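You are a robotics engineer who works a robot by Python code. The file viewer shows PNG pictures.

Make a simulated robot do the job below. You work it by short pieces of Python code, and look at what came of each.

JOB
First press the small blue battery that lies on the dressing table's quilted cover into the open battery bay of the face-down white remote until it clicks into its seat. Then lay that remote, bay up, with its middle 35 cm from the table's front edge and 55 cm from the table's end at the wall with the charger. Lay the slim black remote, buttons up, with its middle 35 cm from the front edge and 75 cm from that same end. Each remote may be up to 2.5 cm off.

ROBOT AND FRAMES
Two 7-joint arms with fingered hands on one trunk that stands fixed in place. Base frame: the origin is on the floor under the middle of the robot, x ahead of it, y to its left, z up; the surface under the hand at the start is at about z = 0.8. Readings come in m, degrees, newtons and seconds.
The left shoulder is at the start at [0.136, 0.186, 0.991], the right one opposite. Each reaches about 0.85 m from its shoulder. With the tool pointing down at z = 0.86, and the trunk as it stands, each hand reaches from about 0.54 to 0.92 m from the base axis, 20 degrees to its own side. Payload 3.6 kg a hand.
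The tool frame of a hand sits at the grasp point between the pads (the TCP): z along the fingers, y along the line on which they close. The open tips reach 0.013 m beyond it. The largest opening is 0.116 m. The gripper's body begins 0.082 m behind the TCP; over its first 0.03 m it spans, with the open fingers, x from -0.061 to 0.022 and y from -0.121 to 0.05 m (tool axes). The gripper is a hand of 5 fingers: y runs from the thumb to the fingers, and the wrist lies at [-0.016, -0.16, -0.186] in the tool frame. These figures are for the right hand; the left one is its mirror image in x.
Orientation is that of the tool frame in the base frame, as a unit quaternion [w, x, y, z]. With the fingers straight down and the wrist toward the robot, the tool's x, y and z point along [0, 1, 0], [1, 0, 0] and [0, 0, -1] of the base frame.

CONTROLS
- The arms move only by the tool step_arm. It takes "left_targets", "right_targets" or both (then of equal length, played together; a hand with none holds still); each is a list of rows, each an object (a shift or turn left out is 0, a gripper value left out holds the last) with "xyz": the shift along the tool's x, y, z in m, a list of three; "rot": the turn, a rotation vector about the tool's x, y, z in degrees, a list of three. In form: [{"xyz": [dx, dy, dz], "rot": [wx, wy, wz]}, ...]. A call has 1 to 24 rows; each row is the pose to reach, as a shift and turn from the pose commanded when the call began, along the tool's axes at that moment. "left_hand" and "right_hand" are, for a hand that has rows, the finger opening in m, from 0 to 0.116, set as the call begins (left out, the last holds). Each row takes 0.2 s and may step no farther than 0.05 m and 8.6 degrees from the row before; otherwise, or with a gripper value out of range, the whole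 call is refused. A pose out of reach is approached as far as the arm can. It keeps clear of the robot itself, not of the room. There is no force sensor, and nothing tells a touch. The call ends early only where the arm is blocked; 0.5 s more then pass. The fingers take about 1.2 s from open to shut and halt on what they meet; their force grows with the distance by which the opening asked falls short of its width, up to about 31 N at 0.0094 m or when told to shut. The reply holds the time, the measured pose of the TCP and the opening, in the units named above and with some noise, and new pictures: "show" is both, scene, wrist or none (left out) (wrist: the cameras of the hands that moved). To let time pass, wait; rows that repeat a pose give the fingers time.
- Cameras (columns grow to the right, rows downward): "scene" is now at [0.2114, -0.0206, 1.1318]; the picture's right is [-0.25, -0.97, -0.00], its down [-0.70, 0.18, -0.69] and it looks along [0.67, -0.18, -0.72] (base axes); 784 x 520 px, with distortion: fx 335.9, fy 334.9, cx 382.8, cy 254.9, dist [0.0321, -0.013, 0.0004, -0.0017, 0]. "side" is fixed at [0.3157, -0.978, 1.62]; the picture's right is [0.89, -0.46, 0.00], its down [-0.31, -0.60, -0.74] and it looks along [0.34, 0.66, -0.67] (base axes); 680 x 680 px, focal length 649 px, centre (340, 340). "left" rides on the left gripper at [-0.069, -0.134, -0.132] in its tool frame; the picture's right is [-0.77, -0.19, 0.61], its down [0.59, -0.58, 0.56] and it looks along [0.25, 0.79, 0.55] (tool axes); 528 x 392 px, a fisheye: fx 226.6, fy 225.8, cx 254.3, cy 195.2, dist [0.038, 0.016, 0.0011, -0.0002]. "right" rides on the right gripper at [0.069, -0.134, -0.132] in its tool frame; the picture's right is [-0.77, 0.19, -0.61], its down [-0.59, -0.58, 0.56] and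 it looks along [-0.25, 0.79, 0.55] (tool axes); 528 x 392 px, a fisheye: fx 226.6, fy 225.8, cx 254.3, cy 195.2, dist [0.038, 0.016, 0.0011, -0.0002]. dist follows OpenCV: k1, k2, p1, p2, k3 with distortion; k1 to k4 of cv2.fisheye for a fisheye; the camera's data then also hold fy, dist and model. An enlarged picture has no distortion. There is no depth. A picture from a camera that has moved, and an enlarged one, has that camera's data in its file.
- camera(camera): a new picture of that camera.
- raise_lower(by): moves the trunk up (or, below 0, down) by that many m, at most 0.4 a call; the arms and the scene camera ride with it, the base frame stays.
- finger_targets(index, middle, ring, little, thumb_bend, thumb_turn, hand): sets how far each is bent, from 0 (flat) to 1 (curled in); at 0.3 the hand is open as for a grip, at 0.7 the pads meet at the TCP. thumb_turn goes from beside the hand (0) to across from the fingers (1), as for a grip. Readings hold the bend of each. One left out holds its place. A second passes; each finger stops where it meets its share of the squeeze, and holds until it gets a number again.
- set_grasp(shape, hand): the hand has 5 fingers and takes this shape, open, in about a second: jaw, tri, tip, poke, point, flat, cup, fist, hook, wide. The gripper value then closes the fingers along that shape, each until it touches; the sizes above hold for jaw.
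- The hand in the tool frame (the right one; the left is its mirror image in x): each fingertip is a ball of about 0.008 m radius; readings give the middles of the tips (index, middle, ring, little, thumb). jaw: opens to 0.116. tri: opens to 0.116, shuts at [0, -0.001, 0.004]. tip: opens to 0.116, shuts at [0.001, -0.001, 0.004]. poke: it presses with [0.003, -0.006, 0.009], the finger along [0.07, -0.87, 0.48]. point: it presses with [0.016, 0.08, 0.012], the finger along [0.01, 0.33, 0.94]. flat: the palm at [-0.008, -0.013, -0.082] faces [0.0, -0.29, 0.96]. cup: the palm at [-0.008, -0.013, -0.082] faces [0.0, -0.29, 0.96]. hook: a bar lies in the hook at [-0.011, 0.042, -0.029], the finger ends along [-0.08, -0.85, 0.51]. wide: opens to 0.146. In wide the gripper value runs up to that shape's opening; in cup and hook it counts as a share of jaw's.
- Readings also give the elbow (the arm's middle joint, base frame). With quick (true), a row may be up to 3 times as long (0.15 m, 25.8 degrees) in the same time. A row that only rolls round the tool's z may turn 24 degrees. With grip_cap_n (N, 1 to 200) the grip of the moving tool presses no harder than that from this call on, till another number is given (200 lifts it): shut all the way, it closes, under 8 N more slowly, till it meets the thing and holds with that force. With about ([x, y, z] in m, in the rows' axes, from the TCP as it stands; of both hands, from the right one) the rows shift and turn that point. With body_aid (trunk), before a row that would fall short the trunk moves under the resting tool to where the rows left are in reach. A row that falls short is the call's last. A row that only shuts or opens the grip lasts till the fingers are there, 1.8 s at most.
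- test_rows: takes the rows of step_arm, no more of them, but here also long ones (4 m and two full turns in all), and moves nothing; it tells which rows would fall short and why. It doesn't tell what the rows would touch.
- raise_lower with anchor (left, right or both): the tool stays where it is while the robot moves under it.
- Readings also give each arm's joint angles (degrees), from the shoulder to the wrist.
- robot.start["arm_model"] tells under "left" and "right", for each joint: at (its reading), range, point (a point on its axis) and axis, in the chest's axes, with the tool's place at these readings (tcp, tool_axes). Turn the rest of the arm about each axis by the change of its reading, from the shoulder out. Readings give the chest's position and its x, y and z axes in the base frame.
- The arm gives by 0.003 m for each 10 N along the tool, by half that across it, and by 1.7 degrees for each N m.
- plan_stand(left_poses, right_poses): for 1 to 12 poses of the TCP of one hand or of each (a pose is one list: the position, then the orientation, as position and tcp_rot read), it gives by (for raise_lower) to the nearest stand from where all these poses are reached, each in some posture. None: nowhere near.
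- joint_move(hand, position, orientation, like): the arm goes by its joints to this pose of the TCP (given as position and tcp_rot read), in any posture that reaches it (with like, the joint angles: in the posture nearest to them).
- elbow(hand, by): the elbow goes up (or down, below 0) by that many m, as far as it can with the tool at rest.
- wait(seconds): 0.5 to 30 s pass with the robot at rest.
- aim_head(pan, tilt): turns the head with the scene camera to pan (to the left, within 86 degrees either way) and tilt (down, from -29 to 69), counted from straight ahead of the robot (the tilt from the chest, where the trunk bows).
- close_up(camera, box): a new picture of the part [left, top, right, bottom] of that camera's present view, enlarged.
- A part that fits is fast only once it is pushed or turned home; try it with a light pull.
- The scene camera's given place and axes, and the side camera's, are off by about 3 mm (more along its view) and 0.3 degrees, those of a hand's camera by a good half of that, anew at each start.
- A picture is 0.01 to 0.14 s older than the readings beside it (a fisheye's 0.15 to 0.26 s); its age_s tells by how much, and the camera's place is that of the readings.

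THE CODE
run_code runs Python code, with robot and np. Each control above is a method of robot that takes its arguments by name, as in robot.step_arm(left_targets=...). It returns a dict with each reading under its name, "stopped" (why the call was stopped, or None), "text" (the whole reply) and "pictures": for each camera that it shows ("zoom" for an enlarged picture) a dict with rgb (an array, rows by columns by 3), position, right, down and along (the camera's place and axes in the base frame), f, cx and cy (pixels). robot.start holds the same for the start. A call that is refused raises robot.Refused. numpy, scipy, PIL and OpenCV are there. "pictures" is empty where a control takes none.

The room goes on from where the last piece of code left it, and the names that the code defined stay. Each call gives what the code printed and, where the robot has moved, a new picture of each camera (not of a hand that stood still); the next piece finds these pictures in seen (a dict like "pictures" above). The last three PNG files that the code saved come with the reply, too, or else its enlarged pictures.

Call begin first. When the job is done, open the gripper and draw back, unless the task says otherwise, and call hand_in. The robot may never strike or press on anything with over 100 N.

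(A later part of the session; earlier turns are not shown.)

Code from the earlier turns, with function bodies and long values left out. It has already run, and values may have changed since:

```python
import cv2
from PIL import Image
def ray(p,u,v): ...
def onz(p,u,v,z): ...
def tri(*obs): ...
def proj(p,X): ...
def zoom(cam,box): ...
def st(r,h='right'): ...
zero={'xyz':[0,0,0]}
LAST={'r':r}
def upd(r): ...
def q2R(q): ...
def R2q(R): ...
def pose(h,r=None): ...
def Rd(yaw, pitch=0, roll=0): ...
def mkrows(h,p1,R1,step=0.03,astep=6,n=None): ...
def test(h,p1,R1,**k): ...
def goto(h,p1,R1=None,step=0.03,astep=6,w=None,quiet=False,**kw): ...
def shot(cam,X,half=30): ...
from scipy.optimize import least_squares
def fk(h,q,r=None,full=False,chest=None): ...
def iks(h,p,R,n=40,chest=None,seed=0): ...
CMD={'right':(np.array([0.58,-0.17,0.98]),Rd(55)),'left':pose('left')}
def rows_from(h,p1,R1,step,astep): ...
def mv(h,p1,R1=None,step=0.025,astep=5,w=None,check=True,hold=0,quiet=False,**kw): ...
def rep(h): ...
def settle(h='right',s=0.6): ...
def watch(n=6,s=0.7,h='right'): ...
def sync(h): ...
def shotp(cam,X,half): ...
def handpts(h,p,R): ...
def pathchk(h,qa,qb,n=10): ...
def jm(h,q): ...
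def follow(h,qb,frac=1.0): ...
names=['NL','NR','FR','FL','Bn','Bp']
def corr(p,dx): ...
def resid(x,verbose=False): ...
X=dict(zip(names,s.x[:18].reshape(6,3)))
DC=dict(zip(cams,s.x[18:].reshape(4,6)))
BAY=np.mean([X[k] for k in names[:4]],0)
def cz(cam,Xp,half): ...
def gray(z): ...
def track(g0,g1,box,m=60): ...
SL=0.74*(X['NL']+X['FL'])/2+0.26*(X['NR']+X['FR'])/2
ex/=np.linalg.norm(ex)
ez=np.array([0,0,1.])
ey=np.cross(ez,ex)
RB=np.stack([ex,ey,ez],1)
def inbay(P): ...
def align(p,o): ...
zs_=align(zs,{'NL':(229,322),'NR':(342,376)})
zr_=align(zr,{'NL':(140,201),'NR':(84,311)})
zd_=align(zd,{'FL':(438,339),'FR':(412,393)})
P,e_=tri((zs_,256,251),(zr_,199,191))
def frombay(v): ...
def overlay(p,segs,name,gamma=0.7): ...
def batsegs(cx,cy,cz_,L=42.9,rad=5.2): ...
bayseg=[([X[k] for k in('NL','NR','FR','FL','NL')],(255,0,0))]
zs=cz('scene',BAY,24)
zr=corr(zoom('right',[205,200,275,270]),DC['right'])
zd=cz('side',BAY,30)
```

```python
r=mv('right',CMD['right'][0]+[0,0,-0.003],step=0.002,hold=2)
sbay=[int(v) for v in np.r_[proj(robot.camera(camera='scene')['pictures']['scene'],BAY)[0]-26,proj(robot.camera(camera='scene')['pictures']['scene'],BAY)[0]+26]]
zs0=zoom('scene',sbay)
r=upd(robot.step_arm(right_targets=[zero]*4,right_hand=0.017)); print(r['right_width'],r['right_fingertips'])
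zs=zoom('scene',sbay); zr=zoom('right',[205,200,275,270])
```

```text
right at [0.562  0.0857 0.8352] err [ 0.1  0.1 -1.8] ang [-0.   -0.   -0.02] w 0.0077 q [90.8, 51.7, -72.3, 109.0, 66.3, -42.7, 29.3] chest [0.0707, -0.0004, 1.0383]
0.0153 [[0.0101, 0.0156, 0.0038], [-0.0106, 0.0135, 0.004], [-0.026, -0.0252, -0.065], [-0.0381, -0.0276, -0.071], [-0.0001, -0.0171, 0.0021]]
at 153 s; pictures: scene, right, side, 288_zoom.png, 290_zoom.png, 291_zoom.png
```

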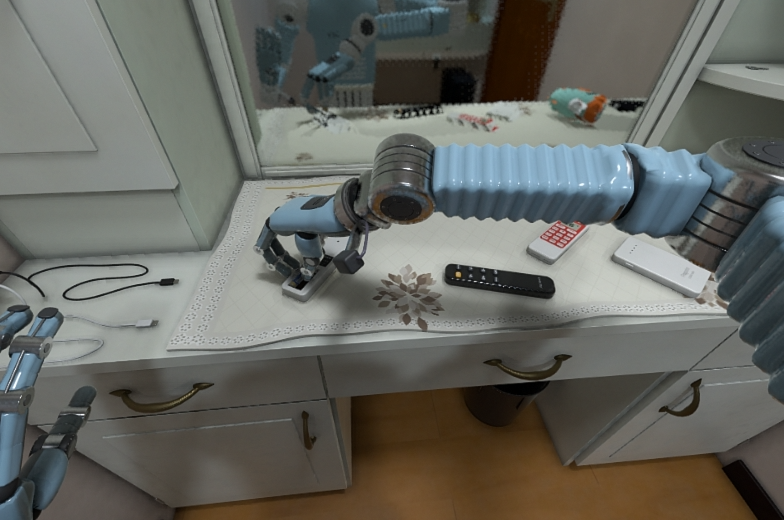

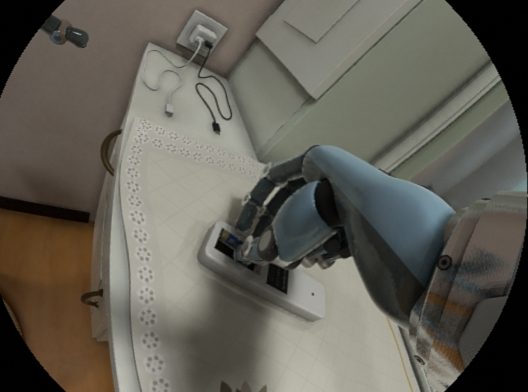

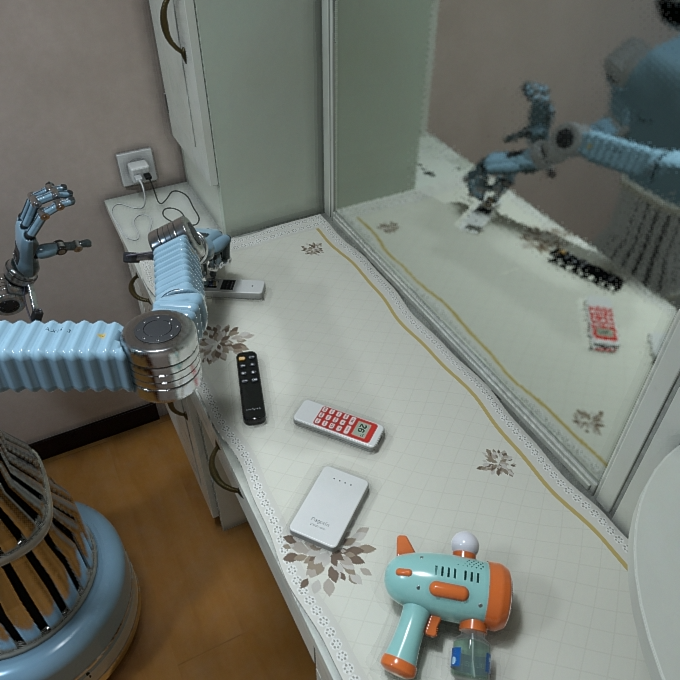

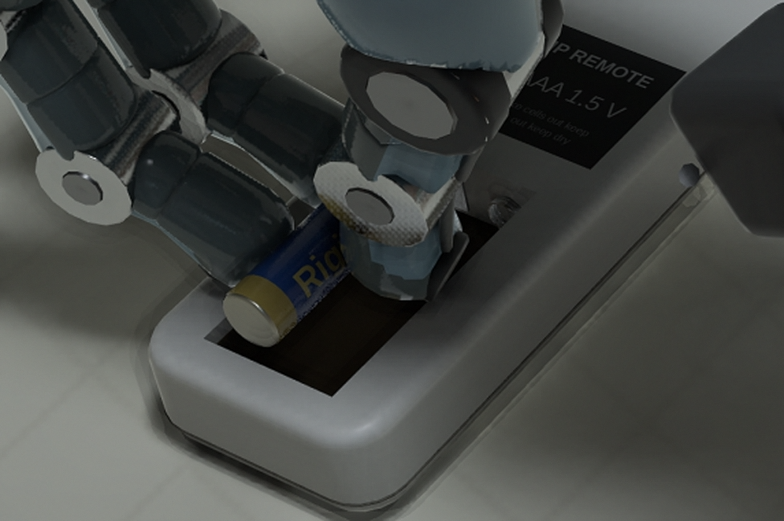

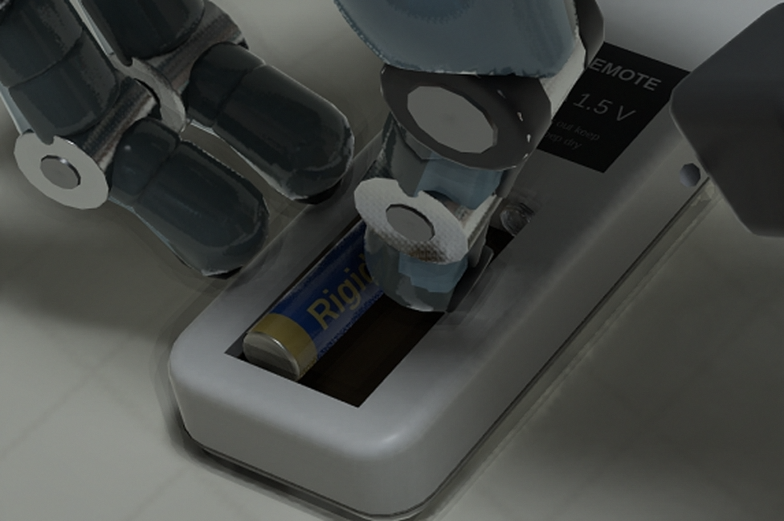

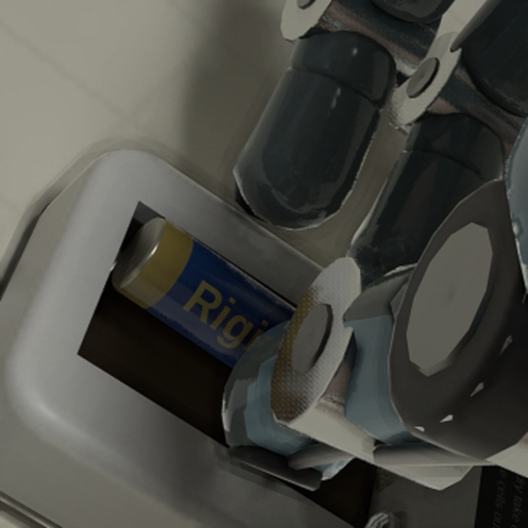

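```python
r=mv('right',CMD['right'][0]+[0,0,0.02],step=0.004)
r=mv('right',[0.575,0.045,0.90],Rd(50),step=0.012,hold=2); settle()
zs=cz('scene',BAY,26); zr=cz('right',BAY,32); zd=cz('side',BAY,30)
```

```text
right at [0.5618 0.0857 0.858 ] err [-0.1  0.1  1. ] ang [-0.   -0.   -0.02] w 0.0177 q [92.6, 52.6, -71.2, 109.3, 69.3, -44.1, 28.4] chest [0.0708, -0.0004, 1.0383]
right at [0.575  0.0433 0.8997] err [ 0.  -1.7 -0.3] ang [-0.22  0.08  0.24] w 0.0177 q [94.8, 59.3, -67.8, 112.2, 71.6, -48.5, 32.9] chest [0.0707, -0.0004, 1.0383]
right at [0.575  0.0436 0.8997] err [ 0.  -1.4 -0.3] ang [-0.22  0.08  0.13] w 0.0177 q [94.8, 59.2, -67.8, 112.2, 71.6, -48.5, 32.8] chest [0.0708, -0.0004, 1.0383]
at 160 s; pictures: scene, right, side, 299_zoom.png, 301_zoom.png, 303_zoom.png
```

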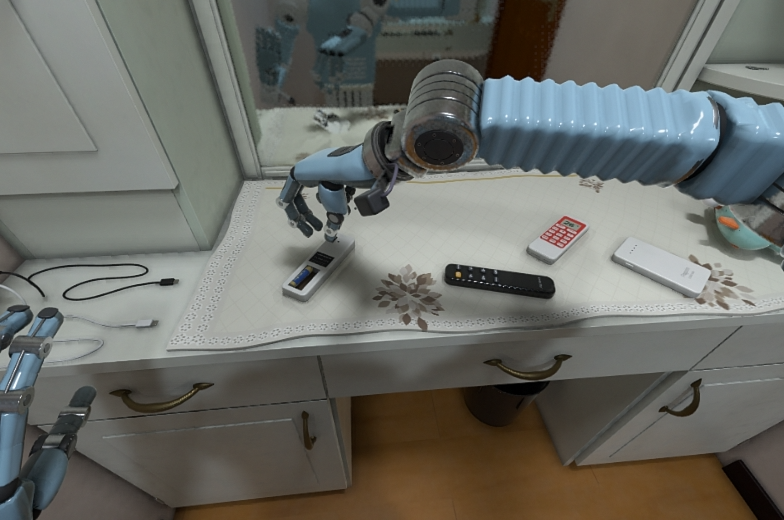

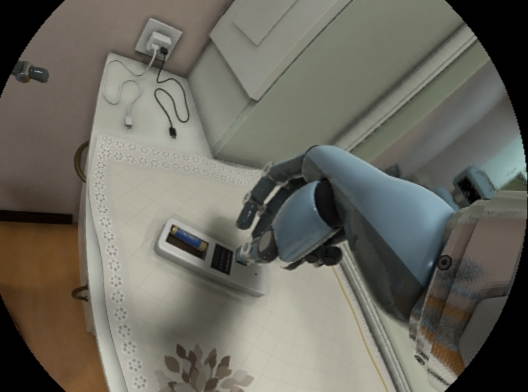

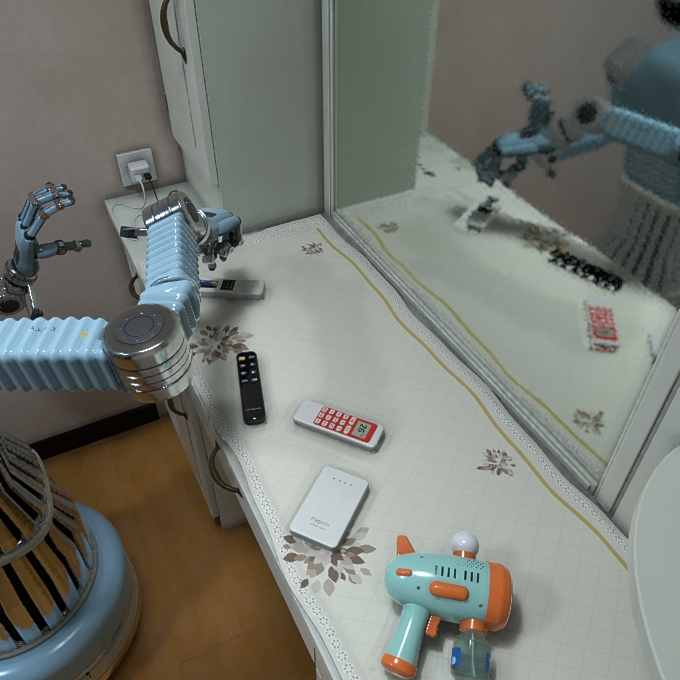

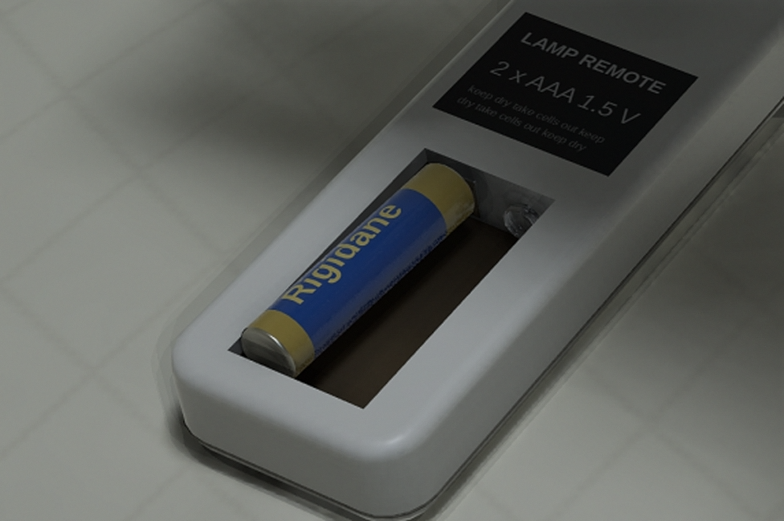

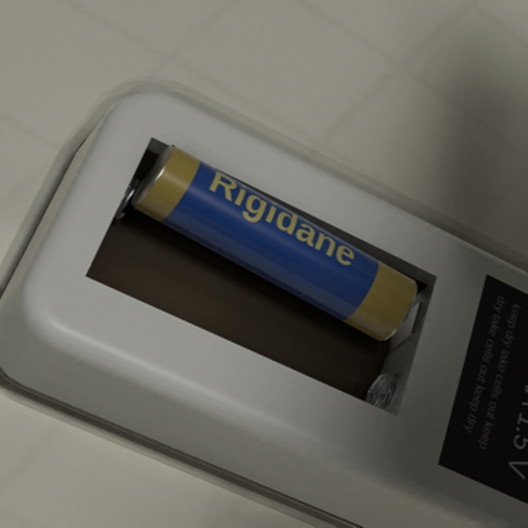

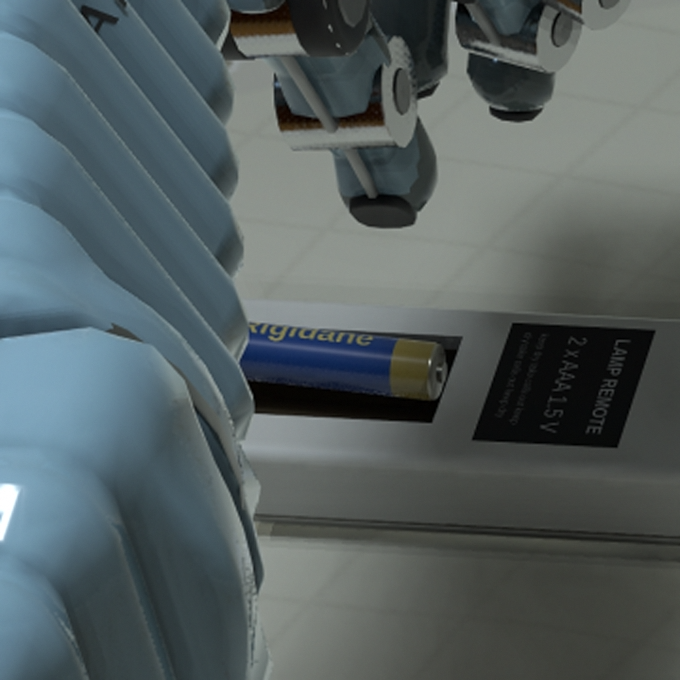

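```python
def rebay(obs,zrim=0.8262):
    global BAY,RB,ex,ey
    loc={'NL':(-24.5,12.35),'NR':(-24.5,-12.35),'FR':(24.5,-12.35),'FL':(24.5,12.35)}
    def W(x,k):
        c_,s_=np.cos(x[2]),np.sin(x[2]); a_,b_=np.array(loc[k])/1000; return np.array([x[0]+c_*a_-s_*b_,x[1]+s_*a_+c_*b_,zrim])
    def f_(x):
        out=[]
        for p,o in obs:
            for k,uv in o.items():
                o_,d_=ray(p,*uv); v=W(x,k)-o_; out+=list((v-d_*(v@d_))*1000)
        return out
    s=least_squares(f_,[BAY[0],BAY[1],np.arctan2(ex[1],ex[0])],x_scale=[.001,.001,.02]); x=s.x
    for k in loc: X[k]=W(x,k)
    BAY=np.array([x[0],x[1],zrim]); ex=np.array([np.cos(x[2]),np.sin(x[2]),0]); ey=np.cross(ez,ex); RB=np.stack([ex,ey,ez],1)
    print('bay',BAY,np.degrees(x[2]))
    return [align(p,o) for p,o in obs]
zs_,zr_,zd_=rebay([(zs,{'NL':(228,350),'NR':(364,408),'FR':(556,200),'FL':(425,148)}),(zr,{'NL':(151,137),'NR':(85,276),'FR':(397,415),'FL':(437,276)}),(zd,{'FL':(463,336),'FR':(432,423)})])
P,e_=tri((zs_,268,356),(zr_,152,177)); print('neg',inbay(P),e_)
P,e_=tri((zs_,449,190),(zr_,401,311),(zd_,436,372)); print('pos',inbay(P),e_)
P,e_=tri((zr_,401,311),(zd_,436,372)); print('pos',inbay(P),e_)
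bayseg=[([X[k] for k in('NL','NR','FR','FL','NL')],(255,0,0))]
for p,n in((zs_,'o1'),(zr_,'o2'),(zd_,'o3')): overlay(p,bayseg+batsegs(-0.3,5.8,-3.5),n+'.png')
before=(zs_,zr_,zd_)
```

```text
bay [0.5556 0.0771 0.8262] -31.804151119715875
  shift [[0.1, -0.3, 0.0], [0.3, -0.2, 0.2], [0.4, -0.2, 0.4], [0.2, -0.4, 0.1]]
  shift [[-0.2, 0.2, -0.0], [-0.2, 0.4, 0.1], [0.1, 0.0, 0.1], [-0.1, -0.1, -0.1]]
  shift [[-0.4, 0.2, 0.1], [-0.2, 0.5, 0.5]]
neg [-21.6   7.6  -1.6] [0.0001, 0.0001]
pos [20.9  5.7 -2.8] [0.0002, 0.0004, 0.0002]
pos [21.   5.4 -2.4] [0.0002, 0.0002]
at 160 s; pictures: o1.png, o2.png, o3.png
```

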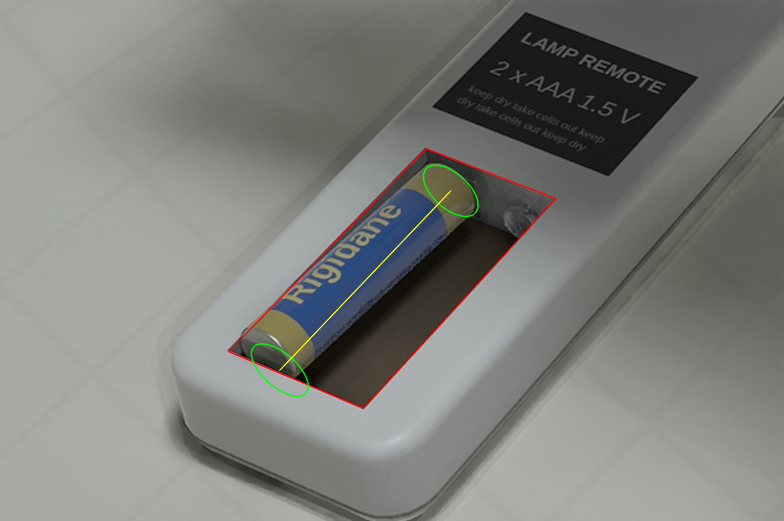

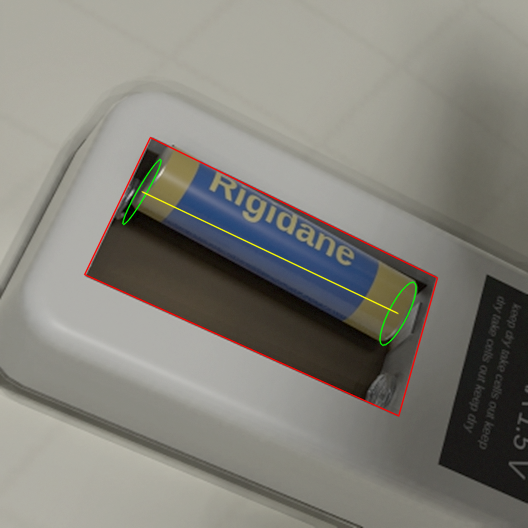

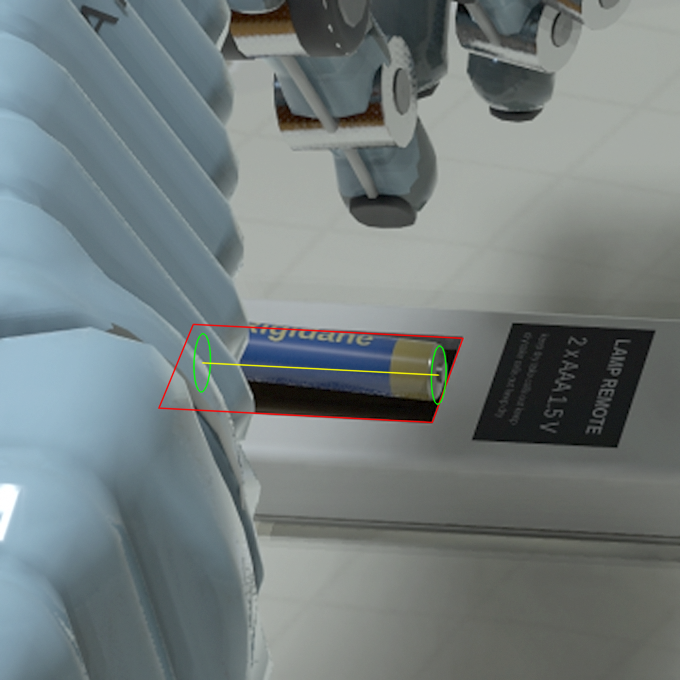

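```python
P,e_=tri((zs_,521,218),(zr_,383,390)); print('spring R',inbay(P),e_)
P,e_=tri((zs_,0+528,13),(zr_,0+500,200)) if False else (None,None)
r=mv('right',[0.575,0.045,0.92],step=0.012)
r=upd(robot.set_grasp(shape='poke',hand='right')); st(r); za=zoom('scene',[250,130,410,260])
r=upd(robot.set_grasp(shape='point',hand='right')); st(r); zb=zoom('scene',[250,130,410,260])
```

```text
spring R [23.4 -5.6 -6.4] [0.0, 0.0]
right at [0.5748 0.0466 0.9205] err [-0.2  1.6  0.5] ang [-0.22  0.08  0.13] w 0.0177 q [96.7, 59.6, -66.6, 111.7, 74.5, -50.2, 31.8] chest [0.0708, -0.0004, 1.0383]
t 162.5 stopped None
  position [0.5747, 0.0466, 0.9207]
  tcp_rot [0.0, 0.344, 0.939, 0.002]
  width 0.0002
  shape poke
  bend [0.67, 0.89, 0.91, 0.92, 0.35, 0.95]
  fingertips [[0.0011, 0.0101, 0.0078], [-0.0093, -0.019, -0.034], [-0.0257, -0.0249, -0.0436], [-0.039, -0.0288, -0.0515], [0.0106, -0.004, -0.0386]]
  joint angles [96.7, 59.6, -66.6, 111.8, 74.5, -50.2, 31.9]
  elbow [0.3785, -0.3593, 1.0837]
t 164.1 stopped None
  position [0.5748, 0.0466, 0.9207]
  tcp_rot [0.0, 0.344, 0.939, 0.002]
  width 0.0002
  shape point
  bend [0.21, 0.98, 0.96, 0.96, 0.95, 0.84]
  fingertips [[0.0169, 0.0816, 0.0009], [-0.01, -0.0277, -0.0508], [-0.0254, -0.0313, -0.0528], [-0.0379, -0.0314, -0.0584], [0.0204, 0.0324, -0.0372]]
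  joint angles [96.7, 59.6, -66.6, 111.8, 74.5, -50.2, 31.9]
  elbow [0.3785, -0.3593, 1.0837]
at 164 s; pictures: scene, right, side, 308_zoom.png, 310_zoom.png
```

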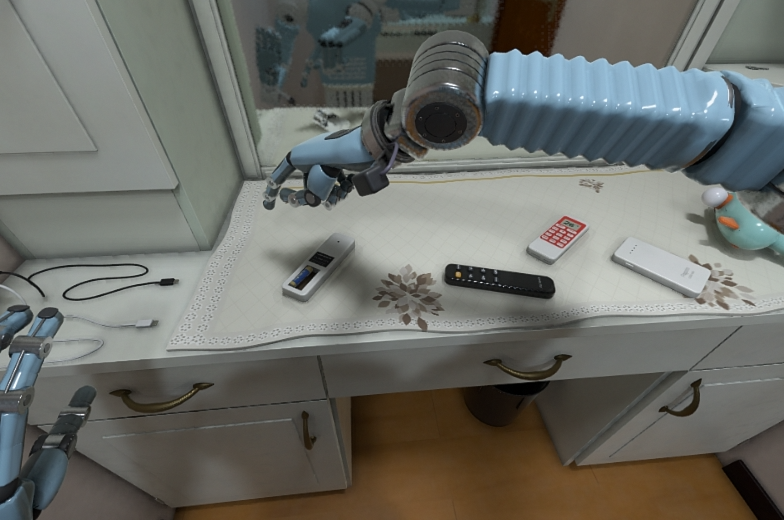

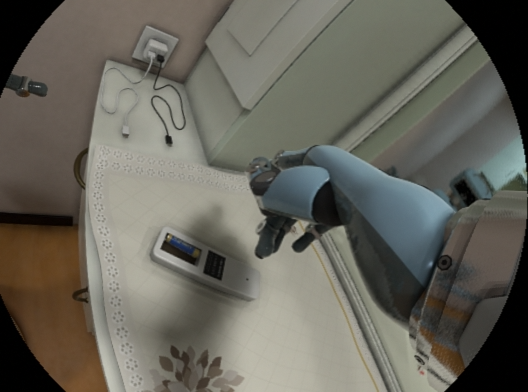

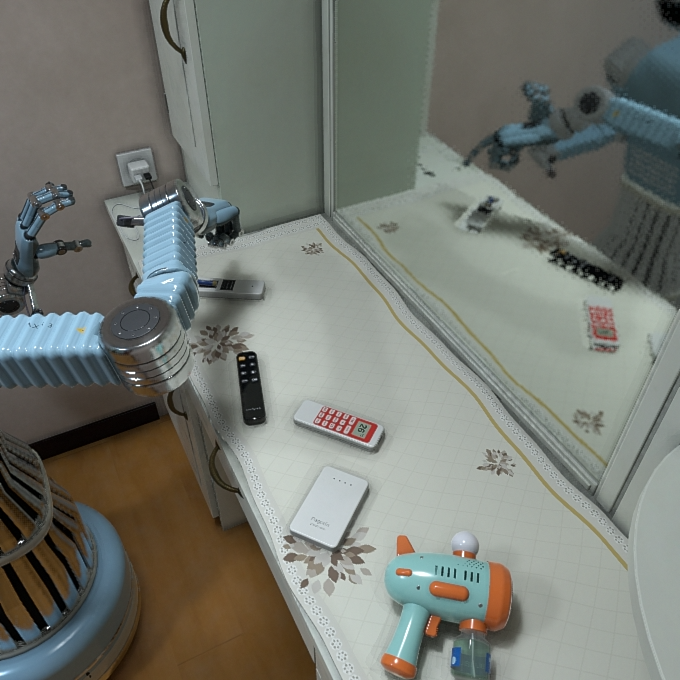

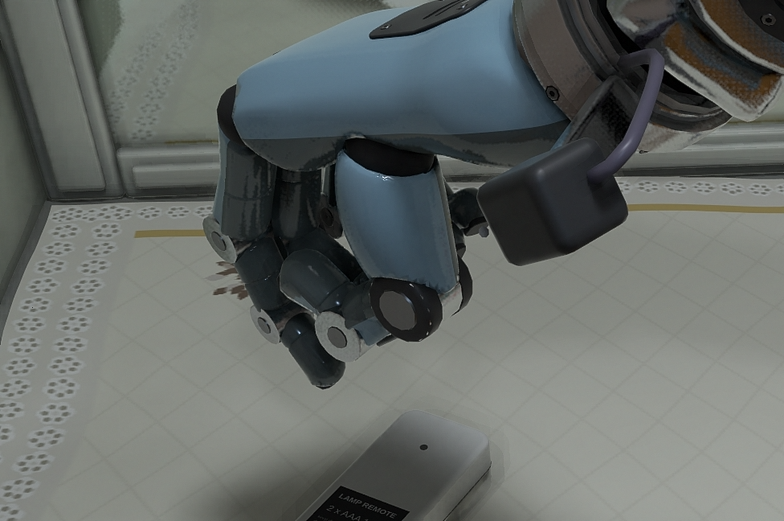

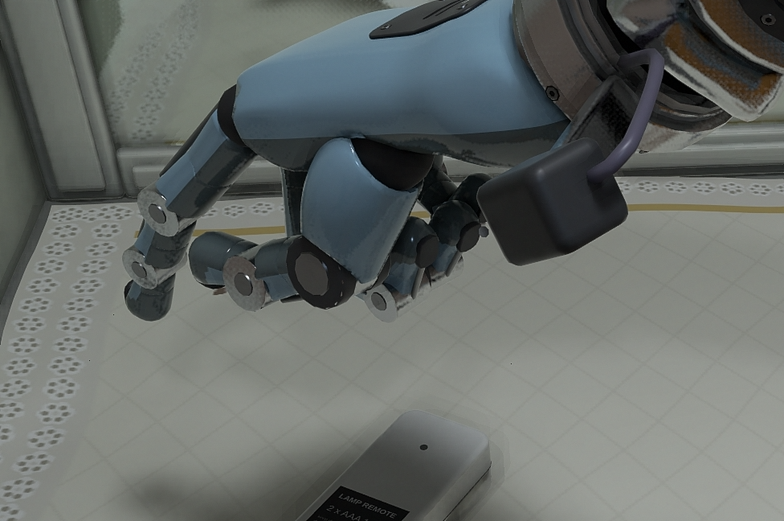

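```python
TIP=np.array([0.0169,0.0816,0.0009]); Rp=Rd(58.2,25)
def tipto(v,**k): return mv('right',frombay(v)-Rp.apply(TIP),Rp,**k)
r=tipto([0,5.8,60],step=0.01,astep=3)
r=tipto([0,5.8,25],step=0.006,hold=2); settle()
p,R=pose('right'); print(inbay(p+R.apply(LAST['r']['right_fingertips'][0])),LAST['r']['right_fingertips'],LAST['r']['right_elbow'])
def tipsegs(v,p):
    c_=frombay(v); d_=c_-p['position']; d_/=np.linalg.norm(d_); u=np.cross(d_,ez); u/=np.linalg.norm(u); w_=np.cross(d_,u); t=np.linspace(0,2*np.pi,33)
    return [([c_+0.008*(np.cos(a)*u+np.sin(a)*w_) for a in t],(0,255,255))]
zs=cz('scene',frombay([0,0,10]),28); zr=cz('right',frombay([0,0,10]),30); zd=cz('side',frombay([0,0,10]),30)
for p,n in((zs,'o1'),(zr,'o2'),(zd,'o3')): overlay(p,bayseg+tipsegs([0,5.8,25],p),n+'.png')
```

```text
right at [0.5336 0.0109 0.9218] err [-0.7  0.3  0.3] ang [-0.06 -0.12  0.09] w 0.0002 q [106.5, 53.4, -69.7, 99.8, 97.8, -73.4, 13.0] chest [0.0698, -0.0, 1.0408]
right at [0.5339 0.0114 0.8846] err [-0.4  0.8 -1.9] ang [ 0.16 -0.21 -0.01] w 0.0002 q [104.4, 53.1, -72.5, 101.5, 94.8, -69.7, 14.1] chest [0.0716, 0.0005, 1.0385]
right at [0.534  0.0112 0.8846] err [-0.3  0.6 -1.9] ang [ 0.16 -0.21 -0.01] w 0.0002 q [104.4, 53.1, -72.4, 101.5, 94.8, -69.7, 14.1] chest [0.0716, 0.0005, 1.0385]
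[ 0.3  1.2 21.7] [[0.016, 0.0777, 0.004], [-0.0103, -0.0271, -0.0524], [-0.026, -0.0312, -0.0597], [-0.0374, -0.0321, -0.0658], [0.0176, 0.0301, -0.037]] [0.397, -0.3178, 1.1064]
at 169 s; pictures: scene, right, side, o1.png, o2.png, o3.png
```

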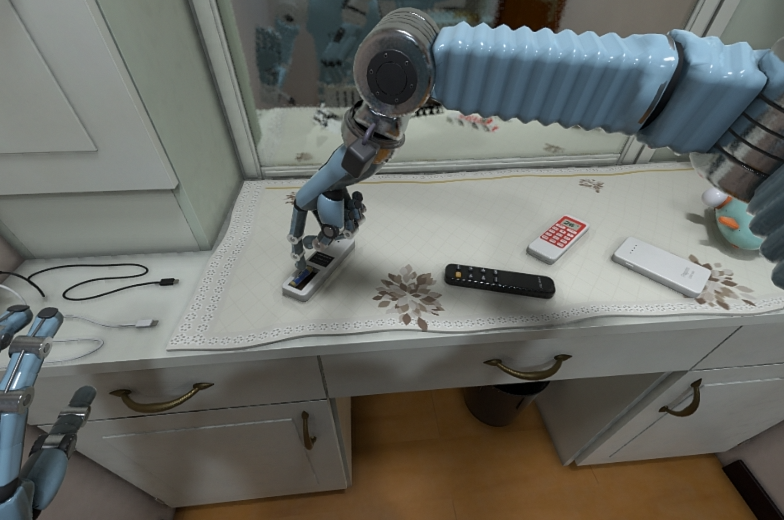

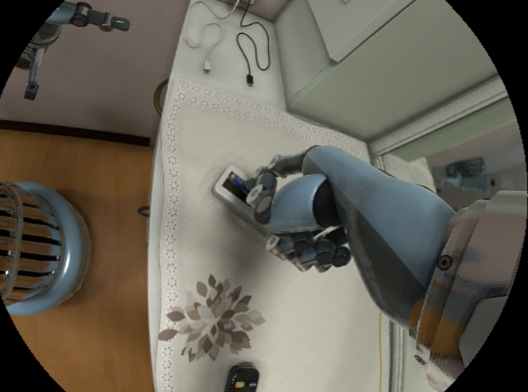

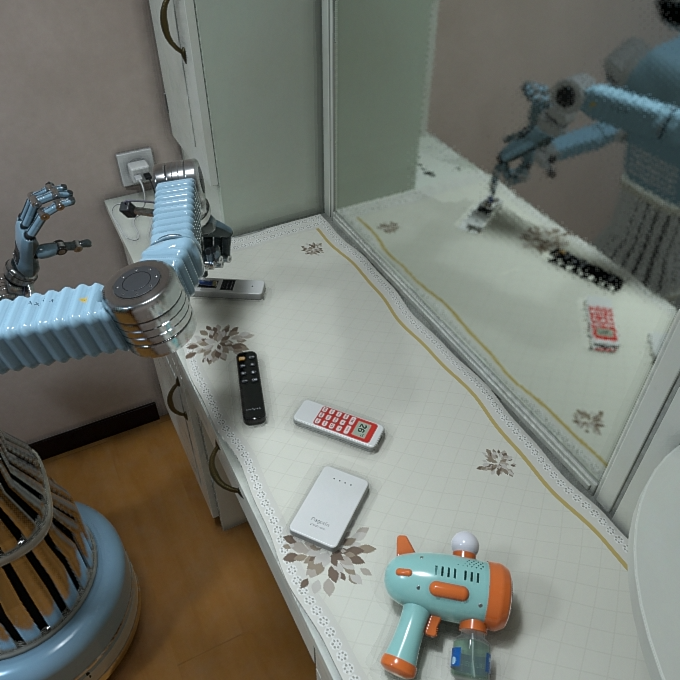

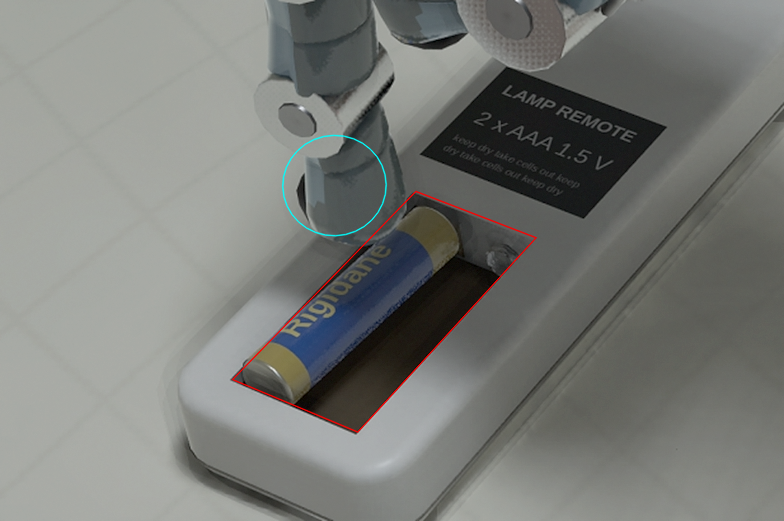

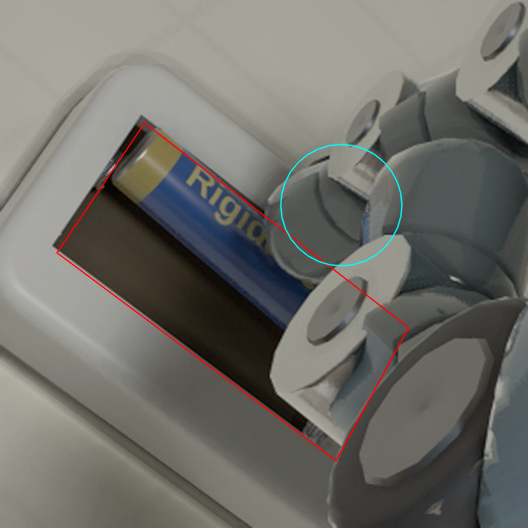

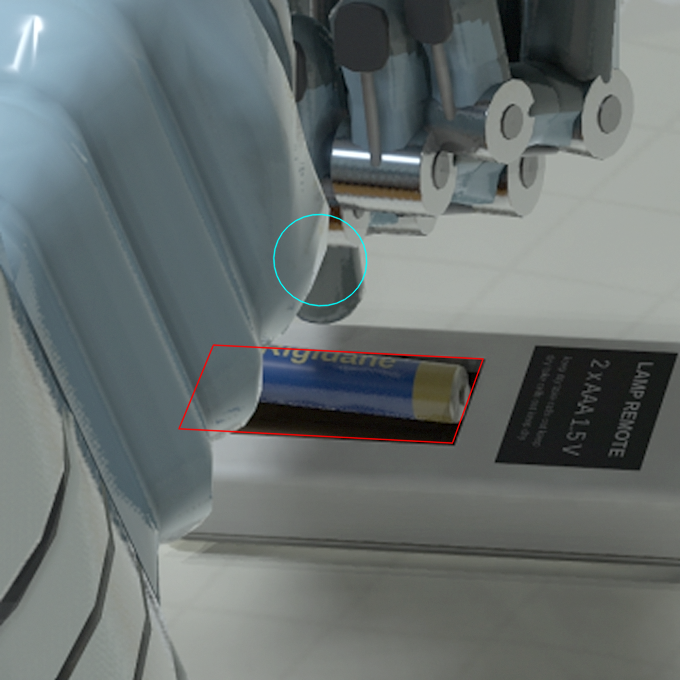

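```python
zr_=align(zr,{'NL':(141,116),'NR':(52,244)})
P,e_=tri((zs,356,197),(zr_,323,222),(zd,321,280)); print(inbay(P),e_)
TIP=np.array([0.016,0.0782,0.004])
r=tipto([0,5.8,16],step=0.004,hold=2); 
p,R=pose('right'); print(inbay(p+R.apply(LAST['r']['right_fingertips'][0])))
sbay=[275,245,335,305]; rbay=[222,160,282,220]; dbay=[180,255,240,315]
def look(v):
    global zs,zr,zd
    zs=corr(zoom('scene',sbay),DC['scene']); zr=corr(zoom('right',rbay),DC['right']); zd=corr(zoom('side',dbay),DC['side'])
    for p,n in((zs,'o1'),(zr,'o2'),(zd,'o3')): overlay(p,bayseg+(tipsegs(v,p) if v else []),n+'.png')
look([0,5.8,16])
```

```text
shift [[0.5, -0.8, -0.2], [0.7, -1.1, -0.1]]
[ 0.7  2.5 23.1] [0.0001, 0.0002, 0.0001]
right at [0.5367 0.0169 0.8771] err [ 0.9  2.1 -1.8] ang [ 0.3  -0.13 -0.03] w 0.0002 q [103.8, 52.2, -72.8, 100.9, 93.9, -69.1, 14.2] chest [0.0716, 0.0006, 1.0385]
[-0.4  7.4 14.1]
at 170 s; pictures: scene, right, side, o1.png, o2.png, o3.png
```

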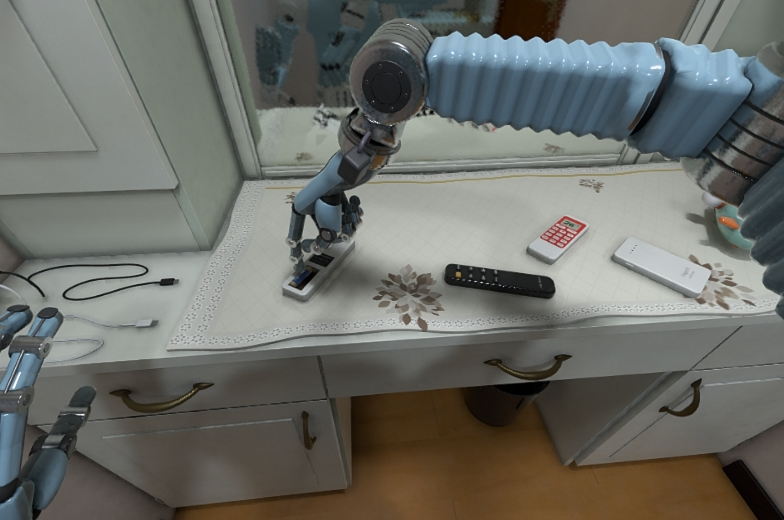

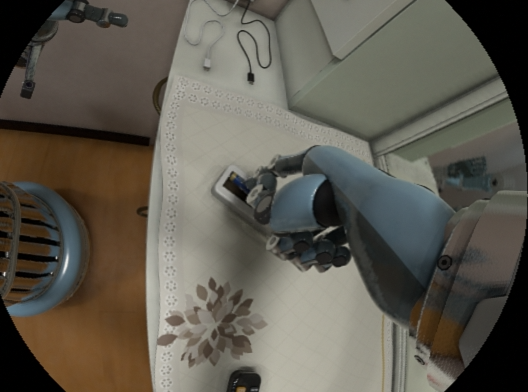

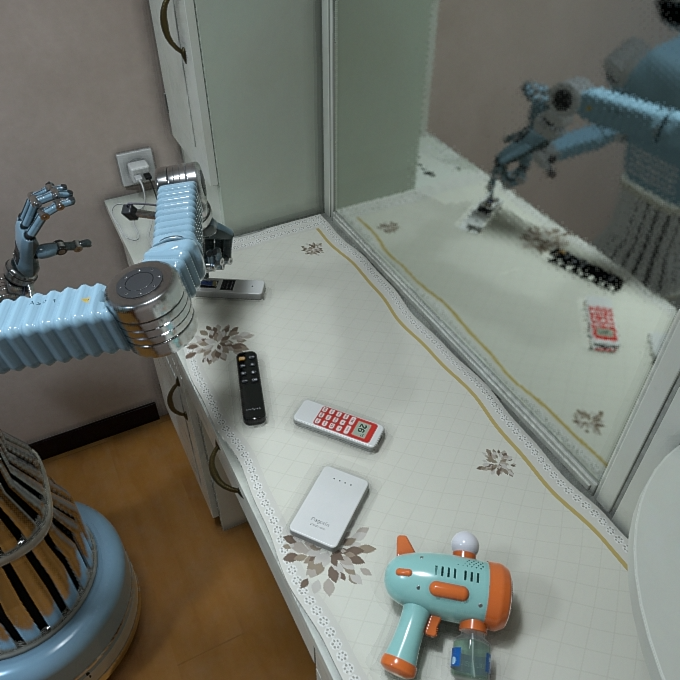

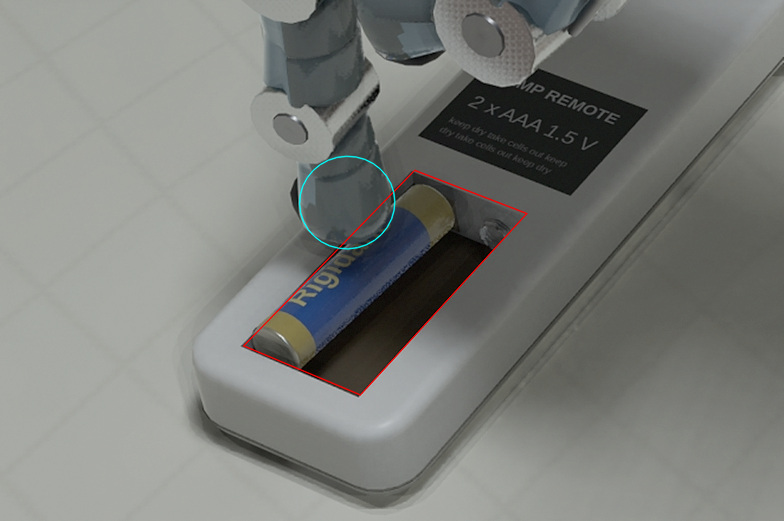

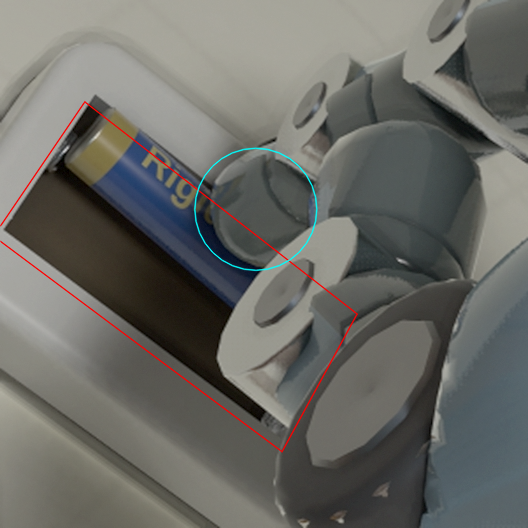

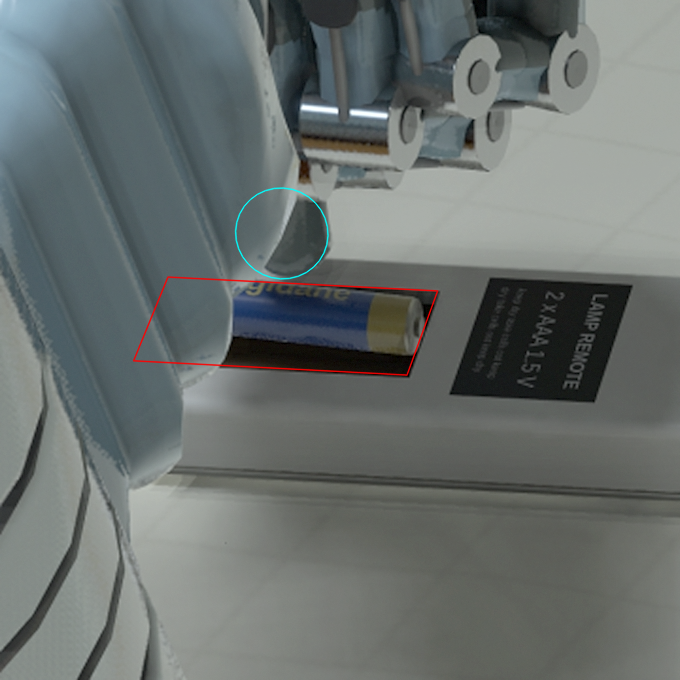

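```python
gs0=gray(zs); gd0=gray(zd)
def status(tag):
    r=LAST['r']; p,R=pose('right'); gs=gray(zoom('scene',sbay)); gd=gray(zoom('side',dbay))
    print(tag,'tip',inbay(p+R.apply(r['right_fingertips'][0])),'bend',r['right_bend'][0],'ang',np.round((CMD['right'][1].inv()*R).as_rotvec(degrees=True),1),
      '| neg',track(gs0,gs,(272,305,312,345),35),'pos',track(gs0,gs,(415,195,455,235),35),'label',track(gs0,gs,(520,130,620,200),35),'corner',track(gs0,gs,(330,370,400,420),35),'fing',track(gs0,gs,(255,95,330,160),70),'| side pos',track(gd0,gd,(355,300,415,350),35),'lab',track(gd0,gd,(520,290,630,400),35))
for zz in (12,10,8,6):
    r=tipto([0,5.8,zz],step=0.002,hold=2,quiet=True); status(zz)
look(None)
```

```text
12 tip [ 1.   6.7 10.3] bend 0.23 ang [ 0.2 -0.2 -0. ] | neg [-0.18  0.14  0.99] pos [-0.18  0.07  0.98] label [-0.19 -0.03  1.  ] corner [-0.21 -0.04  1.  ] fing [ 2.38 19.74  0.98] | side pos [-0.04 -0.06  0.99] lab [ 0.01 -0.01  1.  ]
10 tip [-0.1  7.7  9.9] bend 0.23 ang [ 0.2 -0.2 -0. ] | neg [-2.51 -0.27  0.97] pos [-2.    0.09  0.97] label [-2.9  -1.36  0.99] corner [-3.09 -1.37  1.  ] fing [ 5.15 28.63  0.98] | side pos [ 0.38 -0.86  0.97] lab [ 0.38 -1.68  0.95]
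8 tip [0.1 4.8 7.1] bend 0.23 ang [ 0.  -0.2  0.1] | neg [0.23 7.74 0.9 ] pos [-2.85  3.02  0.96] label [-3.87  0.8   0.99] corner [-4.39  2.69  1.  ] fing [ 8.7  37.13  0.98] | side pos [0.9  1.76 0.97] lab [-0.23 -0.47  0.93]
6 tip [1.1 5.1 5.7] bend 0.23 ang [-0.3 -0.2  0.1] | neg [ 2.51 19.3   0.83] pos [-3.95  6.69  0.94] label [-5.65  2.87  0.88] corner [-5.87  6.08  1.  ] fing [ 9.45 47.09  0.97] | side pos [0.17 4.11 0.94] lab [-1.17 -0.31  0.9 ]
at 174 s; pictures: scene, right, side, o1.png, o2.png, o3.png
```

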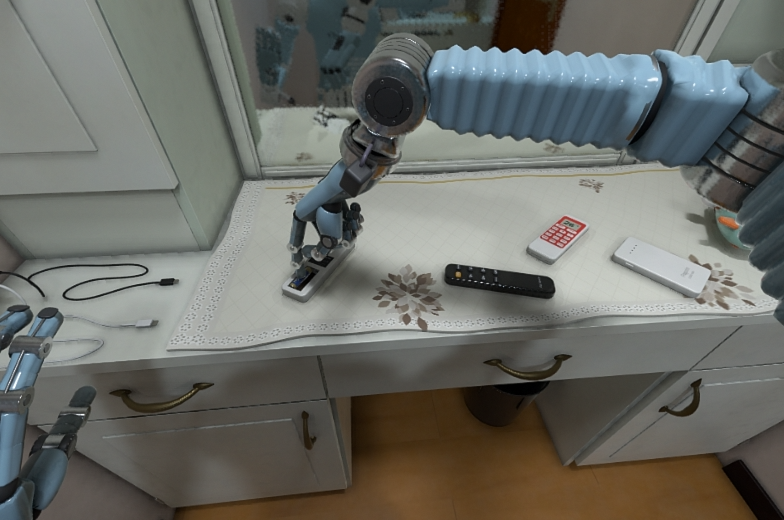

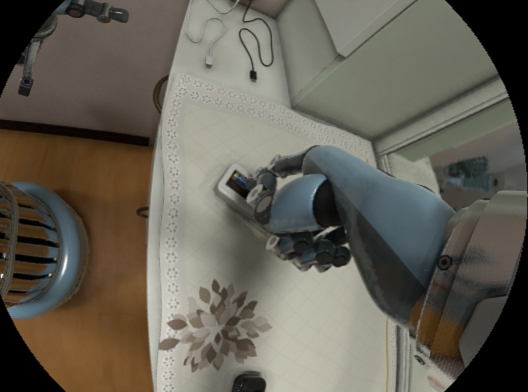

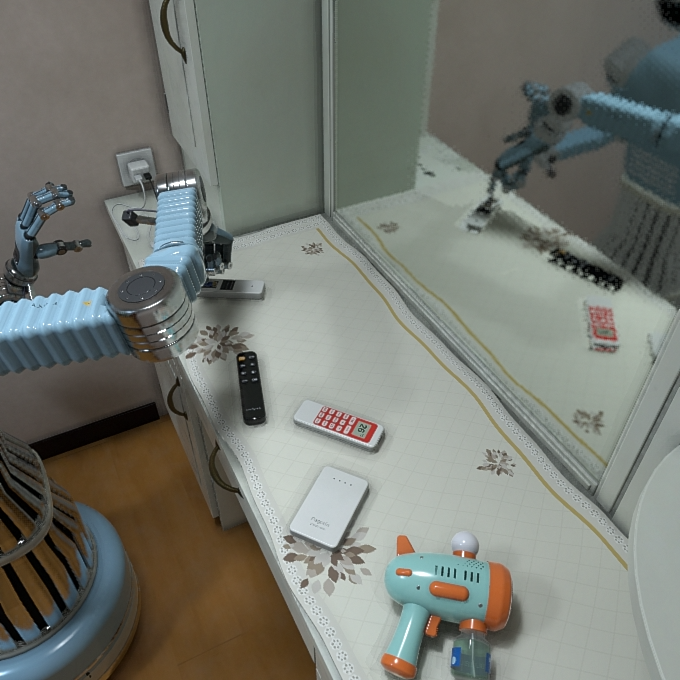

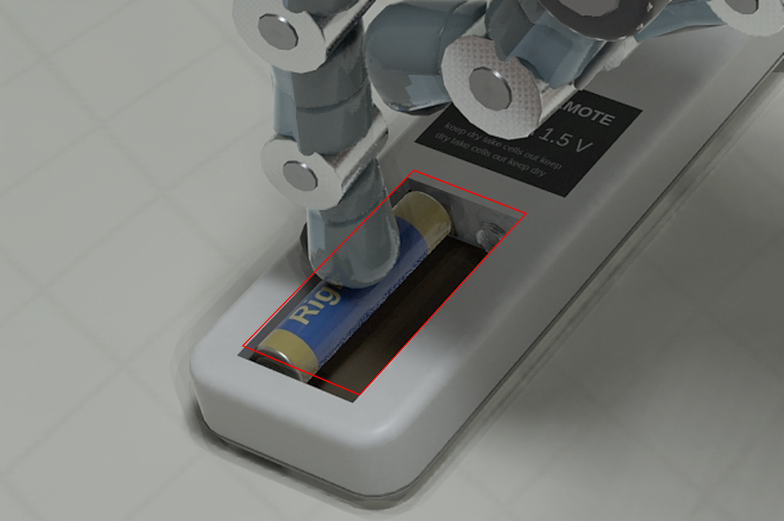

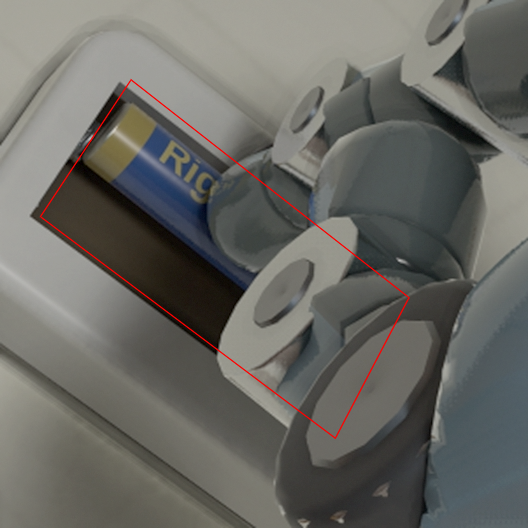

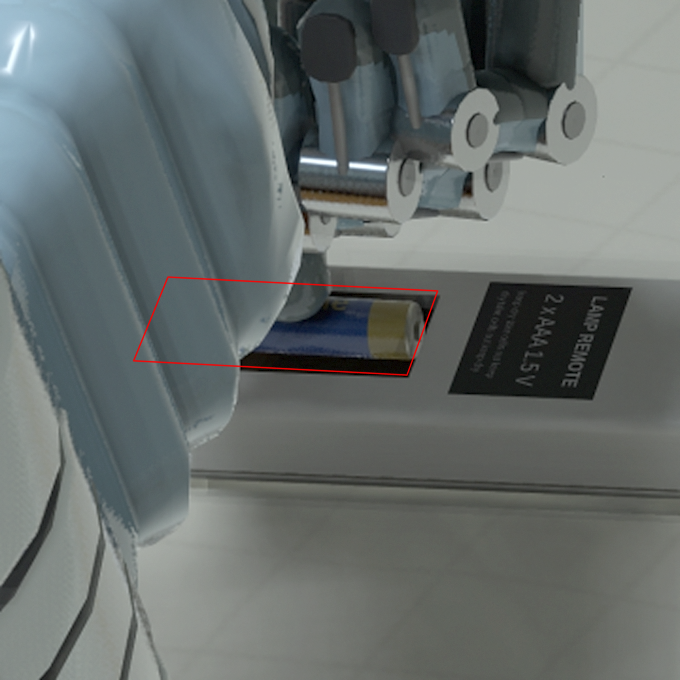

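```python
for zz in (4.5,3,1.5):
    r=tipto([0.5,5.8,zz],step=0.002,hold=2,quiet=True); status(zz)
look(None)
```

```text
4.5 tip [-1.2  4.9  5.7] bend 0.23 ang [-0.4 -0.   0. ] | neg [ 4.93 21.08  0.79] pos [-2.09  6.31  0.92] label [-3.75  2.3   0.81] corner [-4.22  5.03  1.  ] fing [12.37 48.77  0.97] | side pos [2.03 5.23 0.93] lab [0.64 0.78 0.9 ]
3 tip [-1.7  5.7  5.5] bend 0.23 ang [-0.5 -0.1 -0.1] | neg [ 7.75 25.13  0.76] pos [-1.8   6.29  0.91] label [-3.3   2.    0.75] corner [-3.65  5.05  1.  ] fing [12.14 51.    0.98] | side pos [3.11 5.9  0.91] lab [1.8  0.97 0.89]
1.5 tip [-0.8  4.6  3.3] bend 0.23 ang [-0.7 -0.2 -0. ] | neg [ 8.02 26.05  0.75] pos [-1.18  6.31  0.89] label [-2.65  2.11  0.7 ] corner [-2.99  5.06  1.  ] fing [12.94 52.69  0.97] | side pos [3.85 6.87 0.9 ] lab [2.54 1.23 0.88]
at 176 s; pictures: scene, side, o1.png, o2.png, o3.png
```

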